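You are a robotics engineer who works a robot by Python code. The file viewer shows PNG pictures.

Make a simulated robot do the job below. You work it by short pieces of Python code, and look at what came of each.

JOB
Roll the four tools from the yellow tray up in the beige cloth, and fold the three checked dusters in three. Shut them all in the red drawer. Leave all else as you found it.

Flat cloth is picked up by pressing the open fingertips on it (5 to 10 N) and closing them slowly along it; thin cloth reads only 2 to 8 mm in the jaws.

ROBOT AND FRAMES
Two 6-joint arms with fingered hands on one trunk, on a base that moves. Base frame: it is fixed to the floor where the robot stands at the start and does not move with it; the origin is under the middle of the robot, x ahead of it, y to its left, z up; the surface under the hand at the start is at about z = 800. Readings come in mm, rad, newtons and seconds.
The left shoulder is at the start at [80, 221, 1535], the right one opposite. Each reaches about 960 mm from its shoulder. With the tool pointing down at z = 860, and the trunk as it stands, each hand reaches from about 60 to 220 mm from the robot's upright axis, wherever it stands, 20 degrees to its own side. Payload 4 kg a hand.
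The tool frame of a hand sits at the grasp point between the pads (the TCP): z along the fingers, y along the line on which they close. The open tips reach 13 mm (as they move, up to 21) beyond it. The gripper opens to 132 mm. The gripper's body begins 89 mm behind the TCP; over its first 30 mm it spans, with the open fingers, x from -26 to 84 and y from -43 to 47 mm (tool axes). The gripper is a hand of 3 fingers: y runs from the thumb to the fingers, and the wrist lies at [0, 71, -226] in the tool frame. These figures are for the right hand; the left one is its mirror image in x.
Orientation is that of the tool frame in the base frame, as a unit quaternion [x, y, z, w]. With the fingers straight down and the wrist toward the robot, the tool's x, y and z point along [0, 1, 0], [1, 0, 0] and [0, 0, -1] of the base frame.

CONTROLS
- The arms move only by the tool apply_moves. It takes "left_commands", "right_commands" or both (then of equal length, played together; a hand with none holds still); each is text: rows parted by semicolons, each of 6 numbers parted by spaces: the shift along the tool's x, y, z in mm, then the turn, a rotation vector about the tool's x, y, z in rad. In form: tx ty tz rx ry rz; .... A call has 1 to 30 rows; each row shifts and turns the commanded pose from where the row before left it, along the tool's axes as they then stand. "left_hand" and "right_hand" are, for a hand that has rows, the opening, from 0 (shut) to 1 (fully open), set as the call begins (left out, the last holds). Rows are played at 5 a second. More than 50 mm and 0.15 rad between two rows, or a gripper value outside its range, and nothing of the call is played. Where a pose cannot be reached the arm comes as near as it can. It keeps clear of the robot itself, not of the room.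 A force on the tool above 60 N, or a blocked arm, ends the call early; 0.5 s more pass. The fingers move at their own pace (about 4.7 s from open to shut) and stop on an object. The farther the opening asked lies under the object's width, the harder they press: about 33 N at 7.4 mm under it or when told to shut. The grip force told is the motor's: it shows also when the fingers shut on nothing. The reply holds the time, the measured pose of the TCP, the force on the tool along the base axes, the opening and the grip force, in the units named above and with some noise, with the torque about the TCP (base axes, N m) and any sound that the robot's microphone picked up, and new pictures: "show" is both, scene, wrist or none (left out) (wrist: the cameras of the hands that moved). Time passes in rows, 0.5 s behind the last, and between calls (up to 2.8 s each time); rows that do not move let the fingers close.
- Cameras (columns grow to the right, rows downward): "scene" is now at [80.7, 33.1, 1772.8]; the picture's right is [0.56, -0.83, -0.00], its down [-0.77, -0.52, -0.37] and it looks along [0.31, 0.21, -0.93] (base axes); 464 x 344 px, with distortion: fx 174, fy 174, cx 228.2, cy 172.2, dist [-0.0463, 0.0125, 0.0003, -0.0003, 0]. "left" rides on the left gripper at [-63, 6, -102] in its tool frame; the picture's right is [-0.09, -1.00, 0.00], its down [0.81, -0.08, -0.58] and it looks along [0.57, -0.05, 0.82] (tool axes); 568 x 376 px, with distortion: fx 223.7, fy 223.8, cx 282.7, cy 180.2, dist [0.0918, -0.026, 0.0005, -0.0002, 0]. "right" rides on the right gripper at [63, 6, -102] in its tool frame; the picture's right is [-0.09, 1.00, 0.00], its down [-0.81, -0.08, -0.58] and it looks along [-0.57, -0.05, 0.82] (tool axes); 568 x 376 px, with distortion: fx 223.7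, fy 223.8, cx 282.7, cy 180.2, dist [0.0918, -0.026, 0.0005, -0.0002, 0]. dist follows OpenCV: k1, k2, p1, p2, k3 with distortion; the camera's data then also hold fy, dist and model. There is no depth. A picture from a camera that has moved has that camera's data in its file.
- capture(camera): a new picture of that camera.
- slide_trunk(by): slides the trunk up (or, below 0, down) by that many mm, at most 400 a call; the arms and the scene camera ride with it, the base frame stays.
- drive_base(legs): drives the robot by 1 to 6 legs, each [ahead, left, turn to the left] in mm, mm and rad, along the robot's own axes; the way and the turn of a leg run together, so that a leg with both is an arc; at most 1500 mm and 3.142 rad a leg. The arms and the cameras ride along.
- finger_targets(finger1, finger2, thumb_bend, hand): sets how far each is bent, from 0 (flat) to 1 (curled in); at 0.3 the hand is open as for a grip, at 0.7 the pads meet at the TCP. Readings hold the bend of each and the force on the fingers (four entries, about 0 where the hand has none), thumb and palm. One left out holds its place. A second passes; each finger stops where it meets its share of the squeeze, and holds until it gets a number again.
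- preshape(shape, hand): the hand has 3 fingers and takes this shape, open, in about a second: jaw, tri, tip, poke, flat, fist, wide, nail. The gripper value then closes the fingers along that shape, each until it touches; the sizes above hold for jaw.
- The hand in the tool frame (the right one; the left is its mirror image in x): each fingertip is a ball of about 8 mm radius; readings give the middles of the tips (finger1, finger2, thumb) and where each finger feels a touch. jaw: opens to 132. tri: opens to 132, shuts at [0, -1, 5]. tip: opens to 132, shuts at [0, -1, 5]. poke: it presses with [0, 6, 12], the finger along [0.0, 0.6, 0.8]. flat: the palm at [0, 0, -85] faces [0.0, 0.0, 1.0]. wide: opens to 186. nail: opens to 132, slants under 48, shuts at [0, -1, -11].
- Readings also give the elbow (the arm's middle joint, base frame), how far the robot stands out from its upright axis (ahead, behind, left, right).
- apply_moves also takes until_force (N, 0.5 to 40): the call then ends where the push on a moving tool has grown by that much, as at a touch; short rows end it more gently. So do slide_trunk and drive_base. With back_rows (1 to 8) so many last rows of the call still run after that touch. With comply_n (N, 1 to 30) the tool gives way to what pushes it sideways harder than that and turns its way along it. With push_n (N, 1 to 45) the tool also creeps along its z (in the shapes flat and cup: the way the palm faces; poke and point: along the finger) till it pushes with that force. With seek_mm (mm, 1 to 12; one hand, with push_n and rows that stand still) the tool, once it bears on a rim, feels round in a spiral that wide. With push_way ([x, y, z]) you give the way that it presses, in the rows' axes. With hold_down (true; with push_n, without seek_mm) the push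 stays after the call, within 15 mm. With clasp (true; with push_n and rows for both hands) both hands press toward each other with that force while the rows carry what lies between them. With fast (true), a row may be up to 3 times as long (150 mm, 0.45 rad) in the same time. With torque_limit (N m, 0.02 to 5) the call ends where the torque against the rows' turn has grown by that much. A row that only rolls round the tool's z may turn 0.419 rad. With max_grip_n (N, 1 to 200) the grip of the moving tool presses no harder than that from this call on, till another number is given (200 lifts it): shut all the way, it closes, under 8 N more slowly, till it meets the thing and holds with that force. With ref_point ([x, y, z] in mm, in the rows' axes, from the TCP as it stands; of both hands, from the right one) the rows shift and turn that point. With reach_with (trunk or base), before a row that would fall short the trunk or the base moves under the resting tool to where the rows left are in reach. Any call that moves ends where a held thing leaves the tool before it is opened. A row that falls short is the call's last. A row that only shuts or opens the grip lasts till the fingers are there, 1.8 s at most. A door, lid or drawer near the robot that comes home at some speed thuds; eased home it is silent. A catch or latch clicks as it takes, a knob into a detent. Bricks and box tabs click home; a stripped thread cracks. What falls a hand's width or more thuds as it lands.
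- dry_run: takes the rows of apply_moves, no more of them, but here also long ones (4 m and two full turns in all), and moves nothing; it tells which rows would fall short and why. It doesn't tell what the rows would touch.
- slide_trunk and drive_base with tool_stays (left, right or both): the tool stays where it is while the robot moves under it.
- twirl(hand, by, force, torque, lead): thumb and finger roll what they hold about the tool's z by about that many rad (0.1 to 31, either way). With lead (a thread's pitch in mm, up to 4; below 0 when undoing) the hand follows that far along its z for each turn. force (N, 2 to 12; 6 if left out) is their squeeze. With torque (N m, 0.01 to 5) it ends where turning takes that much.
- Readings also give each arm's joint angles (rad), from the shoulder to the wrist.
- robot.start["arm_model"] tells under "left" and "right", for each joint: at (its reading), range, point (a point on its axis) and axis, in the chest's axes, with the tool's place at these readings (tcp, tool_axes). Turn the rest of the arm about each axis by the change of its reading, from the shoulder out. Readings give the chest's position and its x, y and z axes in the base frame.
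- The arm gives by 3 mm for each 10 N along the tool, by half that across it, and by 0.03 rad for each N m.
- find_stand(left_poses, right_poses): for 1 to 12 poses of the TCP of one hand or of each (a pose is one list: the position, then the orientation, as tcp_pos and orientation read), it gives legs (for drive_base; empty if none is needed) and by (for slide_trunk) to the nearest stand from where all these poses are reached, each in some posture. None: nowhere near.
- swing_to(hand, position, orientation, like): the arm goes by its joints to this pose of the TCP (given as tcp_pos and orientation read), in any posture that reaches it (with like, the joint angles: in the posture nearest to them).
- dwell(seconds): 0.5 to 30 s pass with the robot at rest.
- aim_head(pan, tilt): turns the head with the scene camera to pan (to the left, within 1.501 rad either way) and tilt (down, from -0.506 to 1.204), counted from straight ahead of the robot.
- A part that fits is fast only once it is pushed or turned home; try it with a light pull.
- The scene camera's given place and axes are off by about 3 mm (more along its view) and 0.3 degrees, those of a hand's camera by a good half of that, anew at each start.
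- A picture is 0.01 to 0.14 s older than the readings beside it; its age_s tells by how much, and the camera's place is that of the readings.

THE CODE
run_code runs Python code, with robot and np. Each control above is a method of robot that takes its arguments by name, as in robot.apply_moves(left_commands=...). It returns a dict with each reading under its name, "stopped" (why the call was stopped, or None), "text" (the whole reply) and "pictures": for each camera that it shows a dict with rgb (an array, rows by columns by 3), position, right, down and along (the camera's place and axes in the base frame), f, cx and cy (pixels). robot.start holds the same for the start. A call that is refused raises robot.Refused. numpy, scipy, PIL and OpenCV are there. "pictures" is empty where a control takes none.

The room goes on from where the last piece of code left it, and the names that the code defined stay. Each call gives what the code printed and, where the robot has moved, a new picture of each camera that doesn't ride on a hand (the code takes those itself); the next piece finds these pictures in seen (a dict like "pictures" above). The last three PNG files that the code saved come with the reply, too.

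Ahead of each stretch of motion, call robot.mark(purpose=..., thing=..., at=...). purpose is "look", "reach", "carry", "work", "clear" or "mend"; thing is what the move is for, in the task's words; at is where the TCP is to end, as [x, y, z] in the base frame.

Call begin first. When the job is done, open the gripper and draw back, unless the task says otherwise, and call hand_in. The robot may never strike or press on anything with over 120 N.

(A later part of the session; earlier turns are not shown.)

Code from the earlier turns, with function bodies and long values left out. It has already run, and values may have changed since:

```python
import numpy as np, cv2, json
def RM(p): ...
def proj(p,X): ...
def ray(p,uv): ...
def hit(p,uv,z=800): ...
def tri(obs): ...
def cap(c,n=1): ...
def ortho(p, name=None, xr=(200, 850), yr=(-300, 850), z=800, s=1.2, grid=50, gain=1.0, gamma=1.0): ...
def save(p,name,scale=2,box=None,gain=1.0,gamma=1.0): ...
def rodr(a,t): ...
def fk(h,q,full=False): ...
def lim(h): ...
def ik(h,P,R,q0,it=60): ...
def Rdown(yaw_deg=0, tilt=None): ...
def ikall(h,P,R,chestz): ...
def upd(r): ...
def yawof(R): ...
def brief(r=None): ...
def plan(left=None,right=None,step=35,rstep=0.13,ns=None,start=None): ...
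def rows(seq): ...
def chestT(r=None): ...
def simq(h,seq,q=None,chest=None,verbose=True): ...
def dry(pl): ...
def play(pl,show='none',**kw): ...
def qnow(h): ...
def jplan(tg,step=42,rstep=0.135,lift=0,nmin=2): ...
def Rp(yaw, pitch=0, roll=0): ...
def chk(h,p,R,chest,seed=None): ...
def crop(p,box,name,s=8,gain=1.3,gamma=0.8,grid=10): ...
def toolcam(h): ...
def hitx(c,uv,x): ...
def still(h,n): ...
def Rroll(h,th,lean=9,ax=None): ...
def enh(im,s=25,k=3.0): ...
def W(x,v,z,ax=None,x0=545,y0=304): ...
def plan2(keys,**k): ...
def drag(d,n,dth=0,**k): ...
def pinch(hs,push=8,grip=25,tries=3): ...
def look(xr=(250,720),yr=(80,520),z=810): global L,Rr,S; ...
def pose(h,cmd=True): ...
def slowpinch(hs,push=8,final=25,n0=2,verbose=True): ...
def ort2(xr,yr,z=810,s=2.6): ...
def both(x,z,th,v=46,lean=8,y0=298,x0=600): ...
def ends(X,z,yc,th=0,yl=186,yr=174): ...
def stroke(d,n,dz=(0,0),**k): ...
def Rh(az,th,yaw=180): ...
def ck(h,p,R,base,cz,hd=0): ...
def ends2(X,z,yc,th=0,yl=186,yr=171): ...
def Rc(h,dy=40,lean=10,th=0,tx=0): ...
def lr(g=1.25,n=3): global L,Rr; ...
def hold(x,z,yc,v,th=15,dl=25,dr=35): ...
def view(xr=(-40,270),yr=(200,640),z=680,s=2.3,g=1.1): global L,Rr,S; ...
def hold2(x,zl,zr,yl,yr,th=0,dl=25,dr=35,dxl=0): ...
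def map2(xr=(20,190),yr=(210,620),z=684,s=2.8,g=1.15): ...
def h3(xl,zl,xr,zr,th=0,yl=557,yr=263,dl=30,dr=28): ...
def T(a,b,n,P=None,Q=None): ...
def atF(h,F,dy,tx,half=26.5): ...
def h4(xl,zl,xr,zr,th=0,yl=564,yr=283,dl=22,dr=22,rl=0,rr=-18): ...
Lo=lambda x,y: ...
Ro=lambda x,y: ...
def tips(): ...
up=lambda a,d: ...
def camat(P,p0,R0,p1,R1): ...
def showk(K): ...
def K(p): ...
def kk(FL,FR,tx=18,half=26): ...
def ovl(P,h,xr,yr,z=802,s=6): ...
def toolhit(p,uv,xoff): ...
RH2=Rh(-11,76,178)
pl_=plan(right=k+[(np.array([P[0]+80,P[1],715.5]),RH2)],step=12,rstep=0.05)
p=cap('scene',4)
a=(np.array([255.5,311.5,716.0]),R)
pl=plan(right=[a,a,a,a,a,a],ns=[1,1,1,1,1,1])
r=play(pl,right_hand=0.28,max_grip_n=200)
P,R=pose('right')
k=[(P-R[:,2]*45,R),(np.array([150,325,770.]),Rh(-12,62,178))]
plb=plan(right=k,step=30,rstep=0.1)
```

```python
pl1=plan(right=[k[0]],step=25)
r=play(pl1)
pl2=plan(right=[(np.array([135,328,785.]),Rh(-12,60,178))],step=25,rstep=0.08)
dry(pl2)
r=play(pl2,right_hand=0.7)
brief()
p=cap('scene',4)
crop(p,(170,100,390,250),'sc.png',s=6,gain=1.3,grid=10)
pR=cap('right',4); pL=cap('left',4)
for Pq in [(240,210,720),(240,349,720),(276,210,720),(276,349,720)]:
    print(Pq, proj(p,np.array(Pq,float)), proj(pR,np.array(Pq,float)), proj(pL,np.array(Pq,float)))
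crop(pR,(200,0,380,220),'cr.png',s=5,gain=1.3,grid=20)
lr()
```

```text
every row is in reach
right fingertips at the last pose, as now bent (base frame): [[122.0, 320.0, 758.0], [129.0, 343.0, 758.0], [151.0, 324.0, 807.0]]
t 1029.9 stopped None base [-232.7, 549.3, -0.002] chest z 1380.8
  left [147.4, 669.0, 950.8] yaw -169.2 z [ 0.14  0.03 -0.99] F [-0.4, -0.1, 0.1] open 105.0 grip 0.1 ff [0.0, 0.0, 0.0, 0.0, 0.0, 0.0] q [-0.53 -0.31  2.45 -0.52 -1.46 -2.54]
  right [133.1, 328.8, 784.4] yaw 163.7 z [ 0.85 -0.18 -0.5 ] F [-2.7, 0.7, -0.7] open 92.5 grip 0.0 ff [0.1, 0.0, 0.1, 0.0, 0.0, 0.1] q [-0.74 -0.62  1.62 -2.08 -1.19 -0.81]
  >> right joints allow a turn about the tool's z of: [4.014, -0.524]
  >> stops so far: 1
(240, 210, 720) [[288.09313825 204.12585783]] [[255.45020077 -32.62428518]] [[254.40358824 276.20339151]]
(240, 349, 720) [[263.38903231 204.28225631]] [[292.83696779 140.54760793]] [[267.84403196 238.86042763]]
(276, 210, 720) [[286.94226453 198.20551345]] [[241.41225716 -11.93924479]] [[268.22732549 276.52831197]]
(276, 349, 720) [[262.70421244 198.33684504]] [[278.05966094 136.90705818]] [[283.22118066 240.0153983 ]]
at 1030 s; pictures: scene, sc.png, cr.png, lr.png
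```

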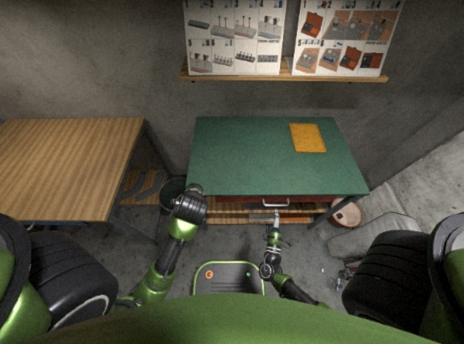

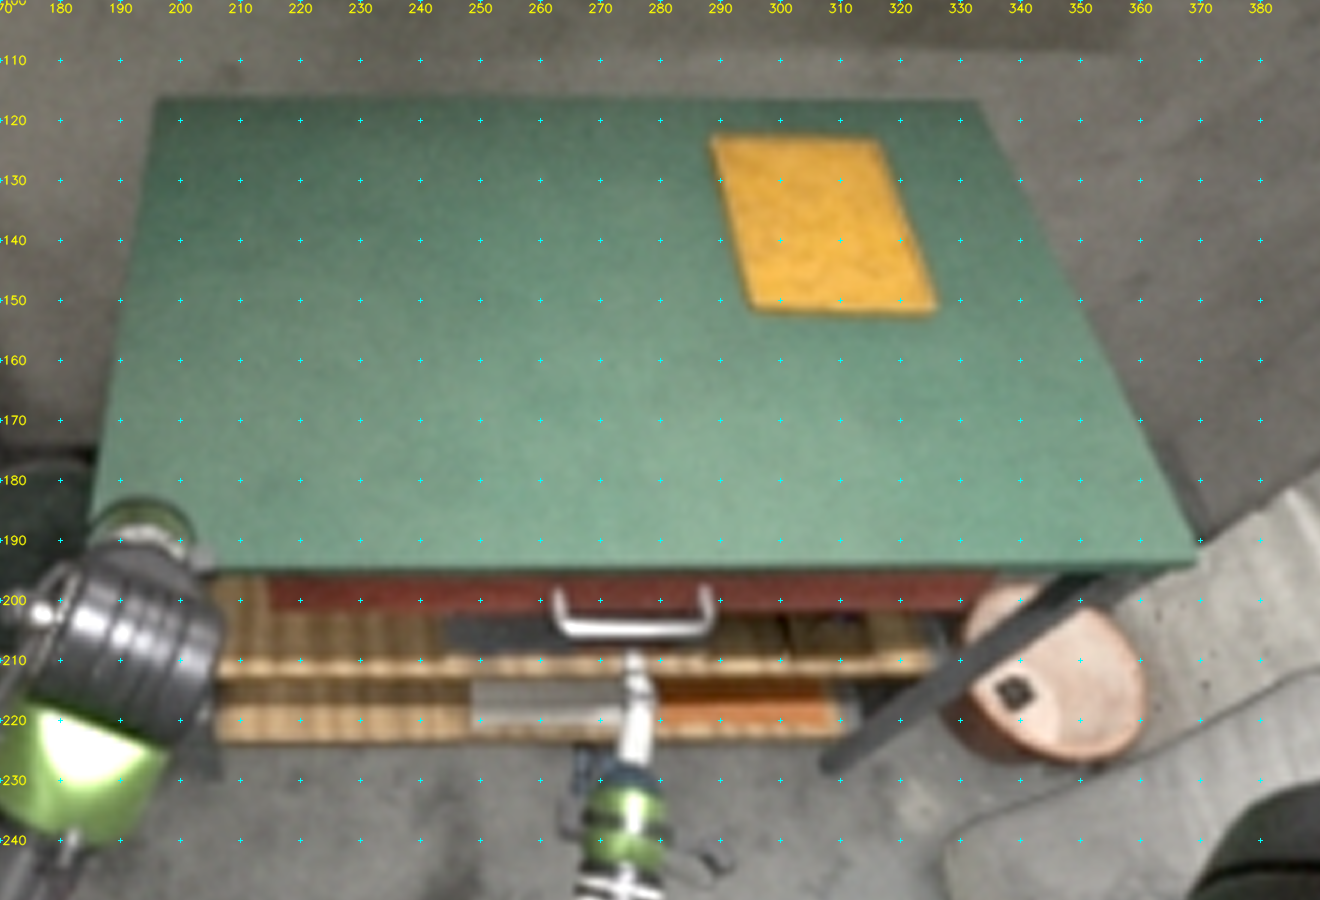

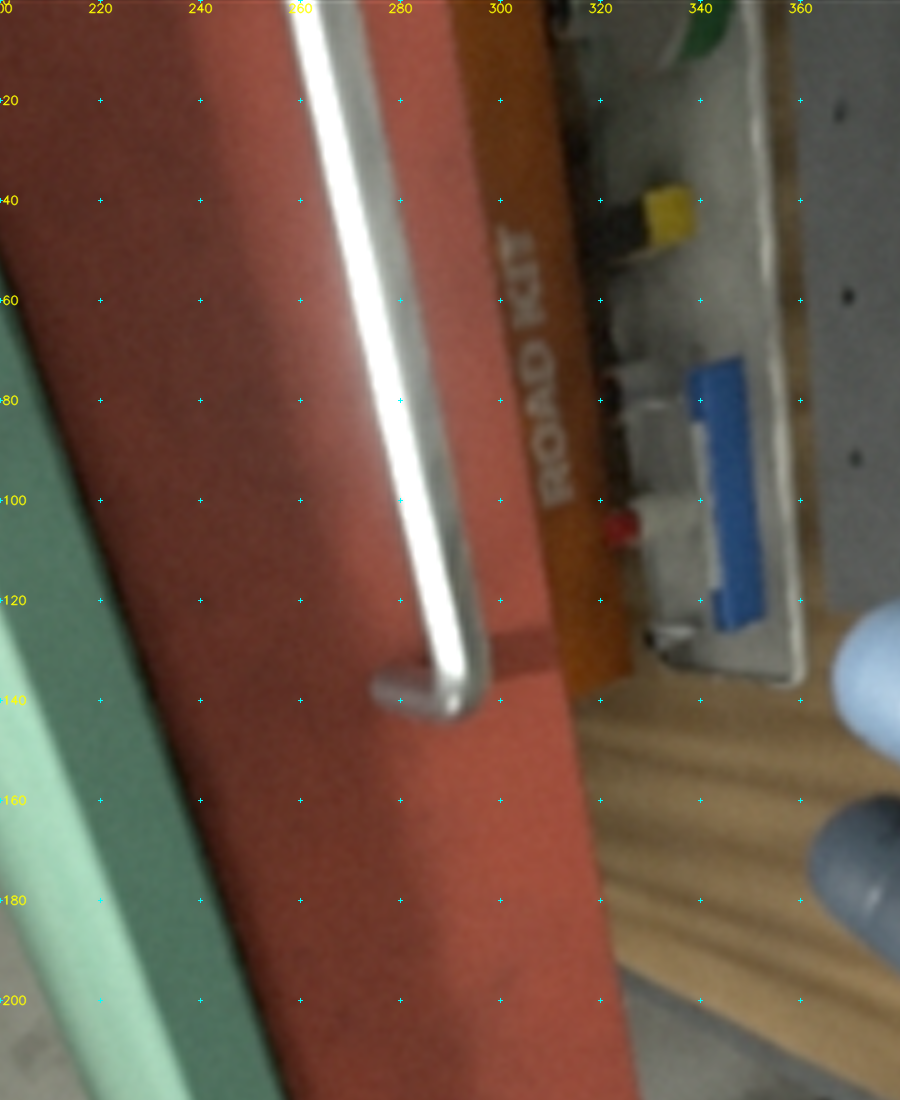

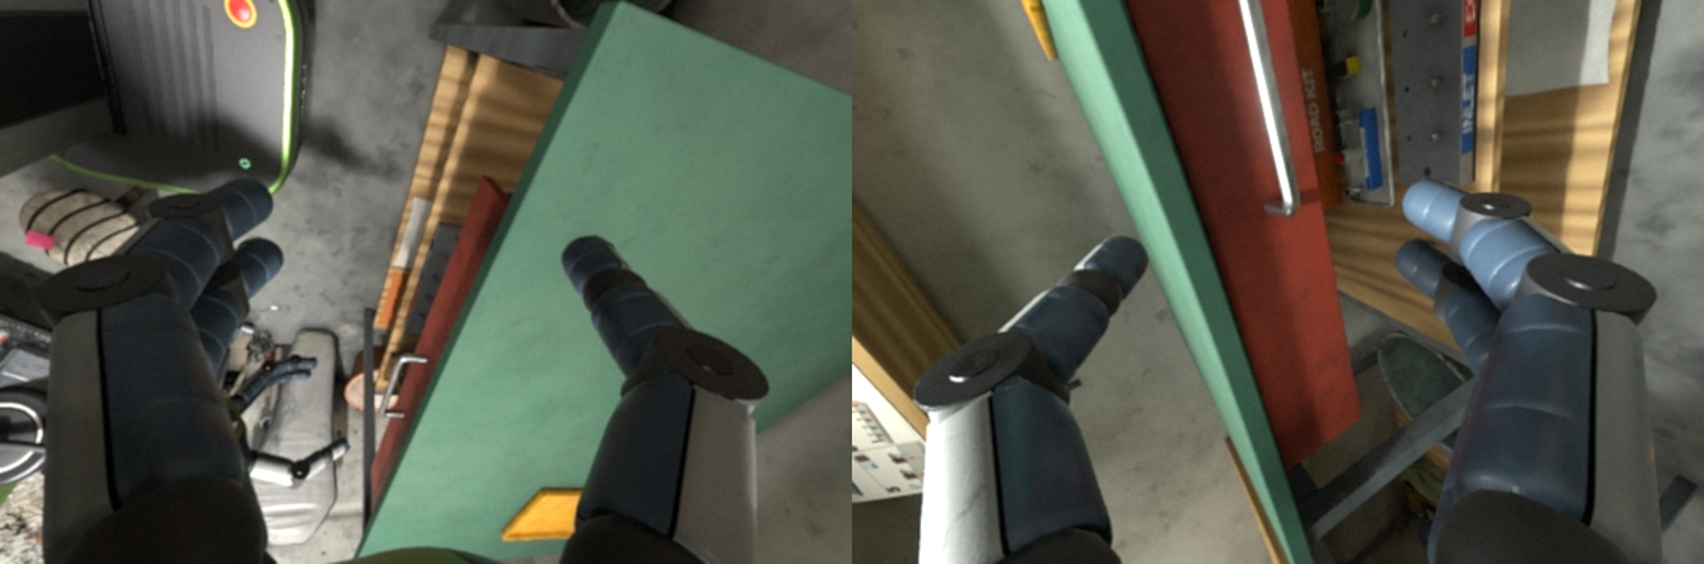

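Request:
hand_in()

```text
Handed in.
```

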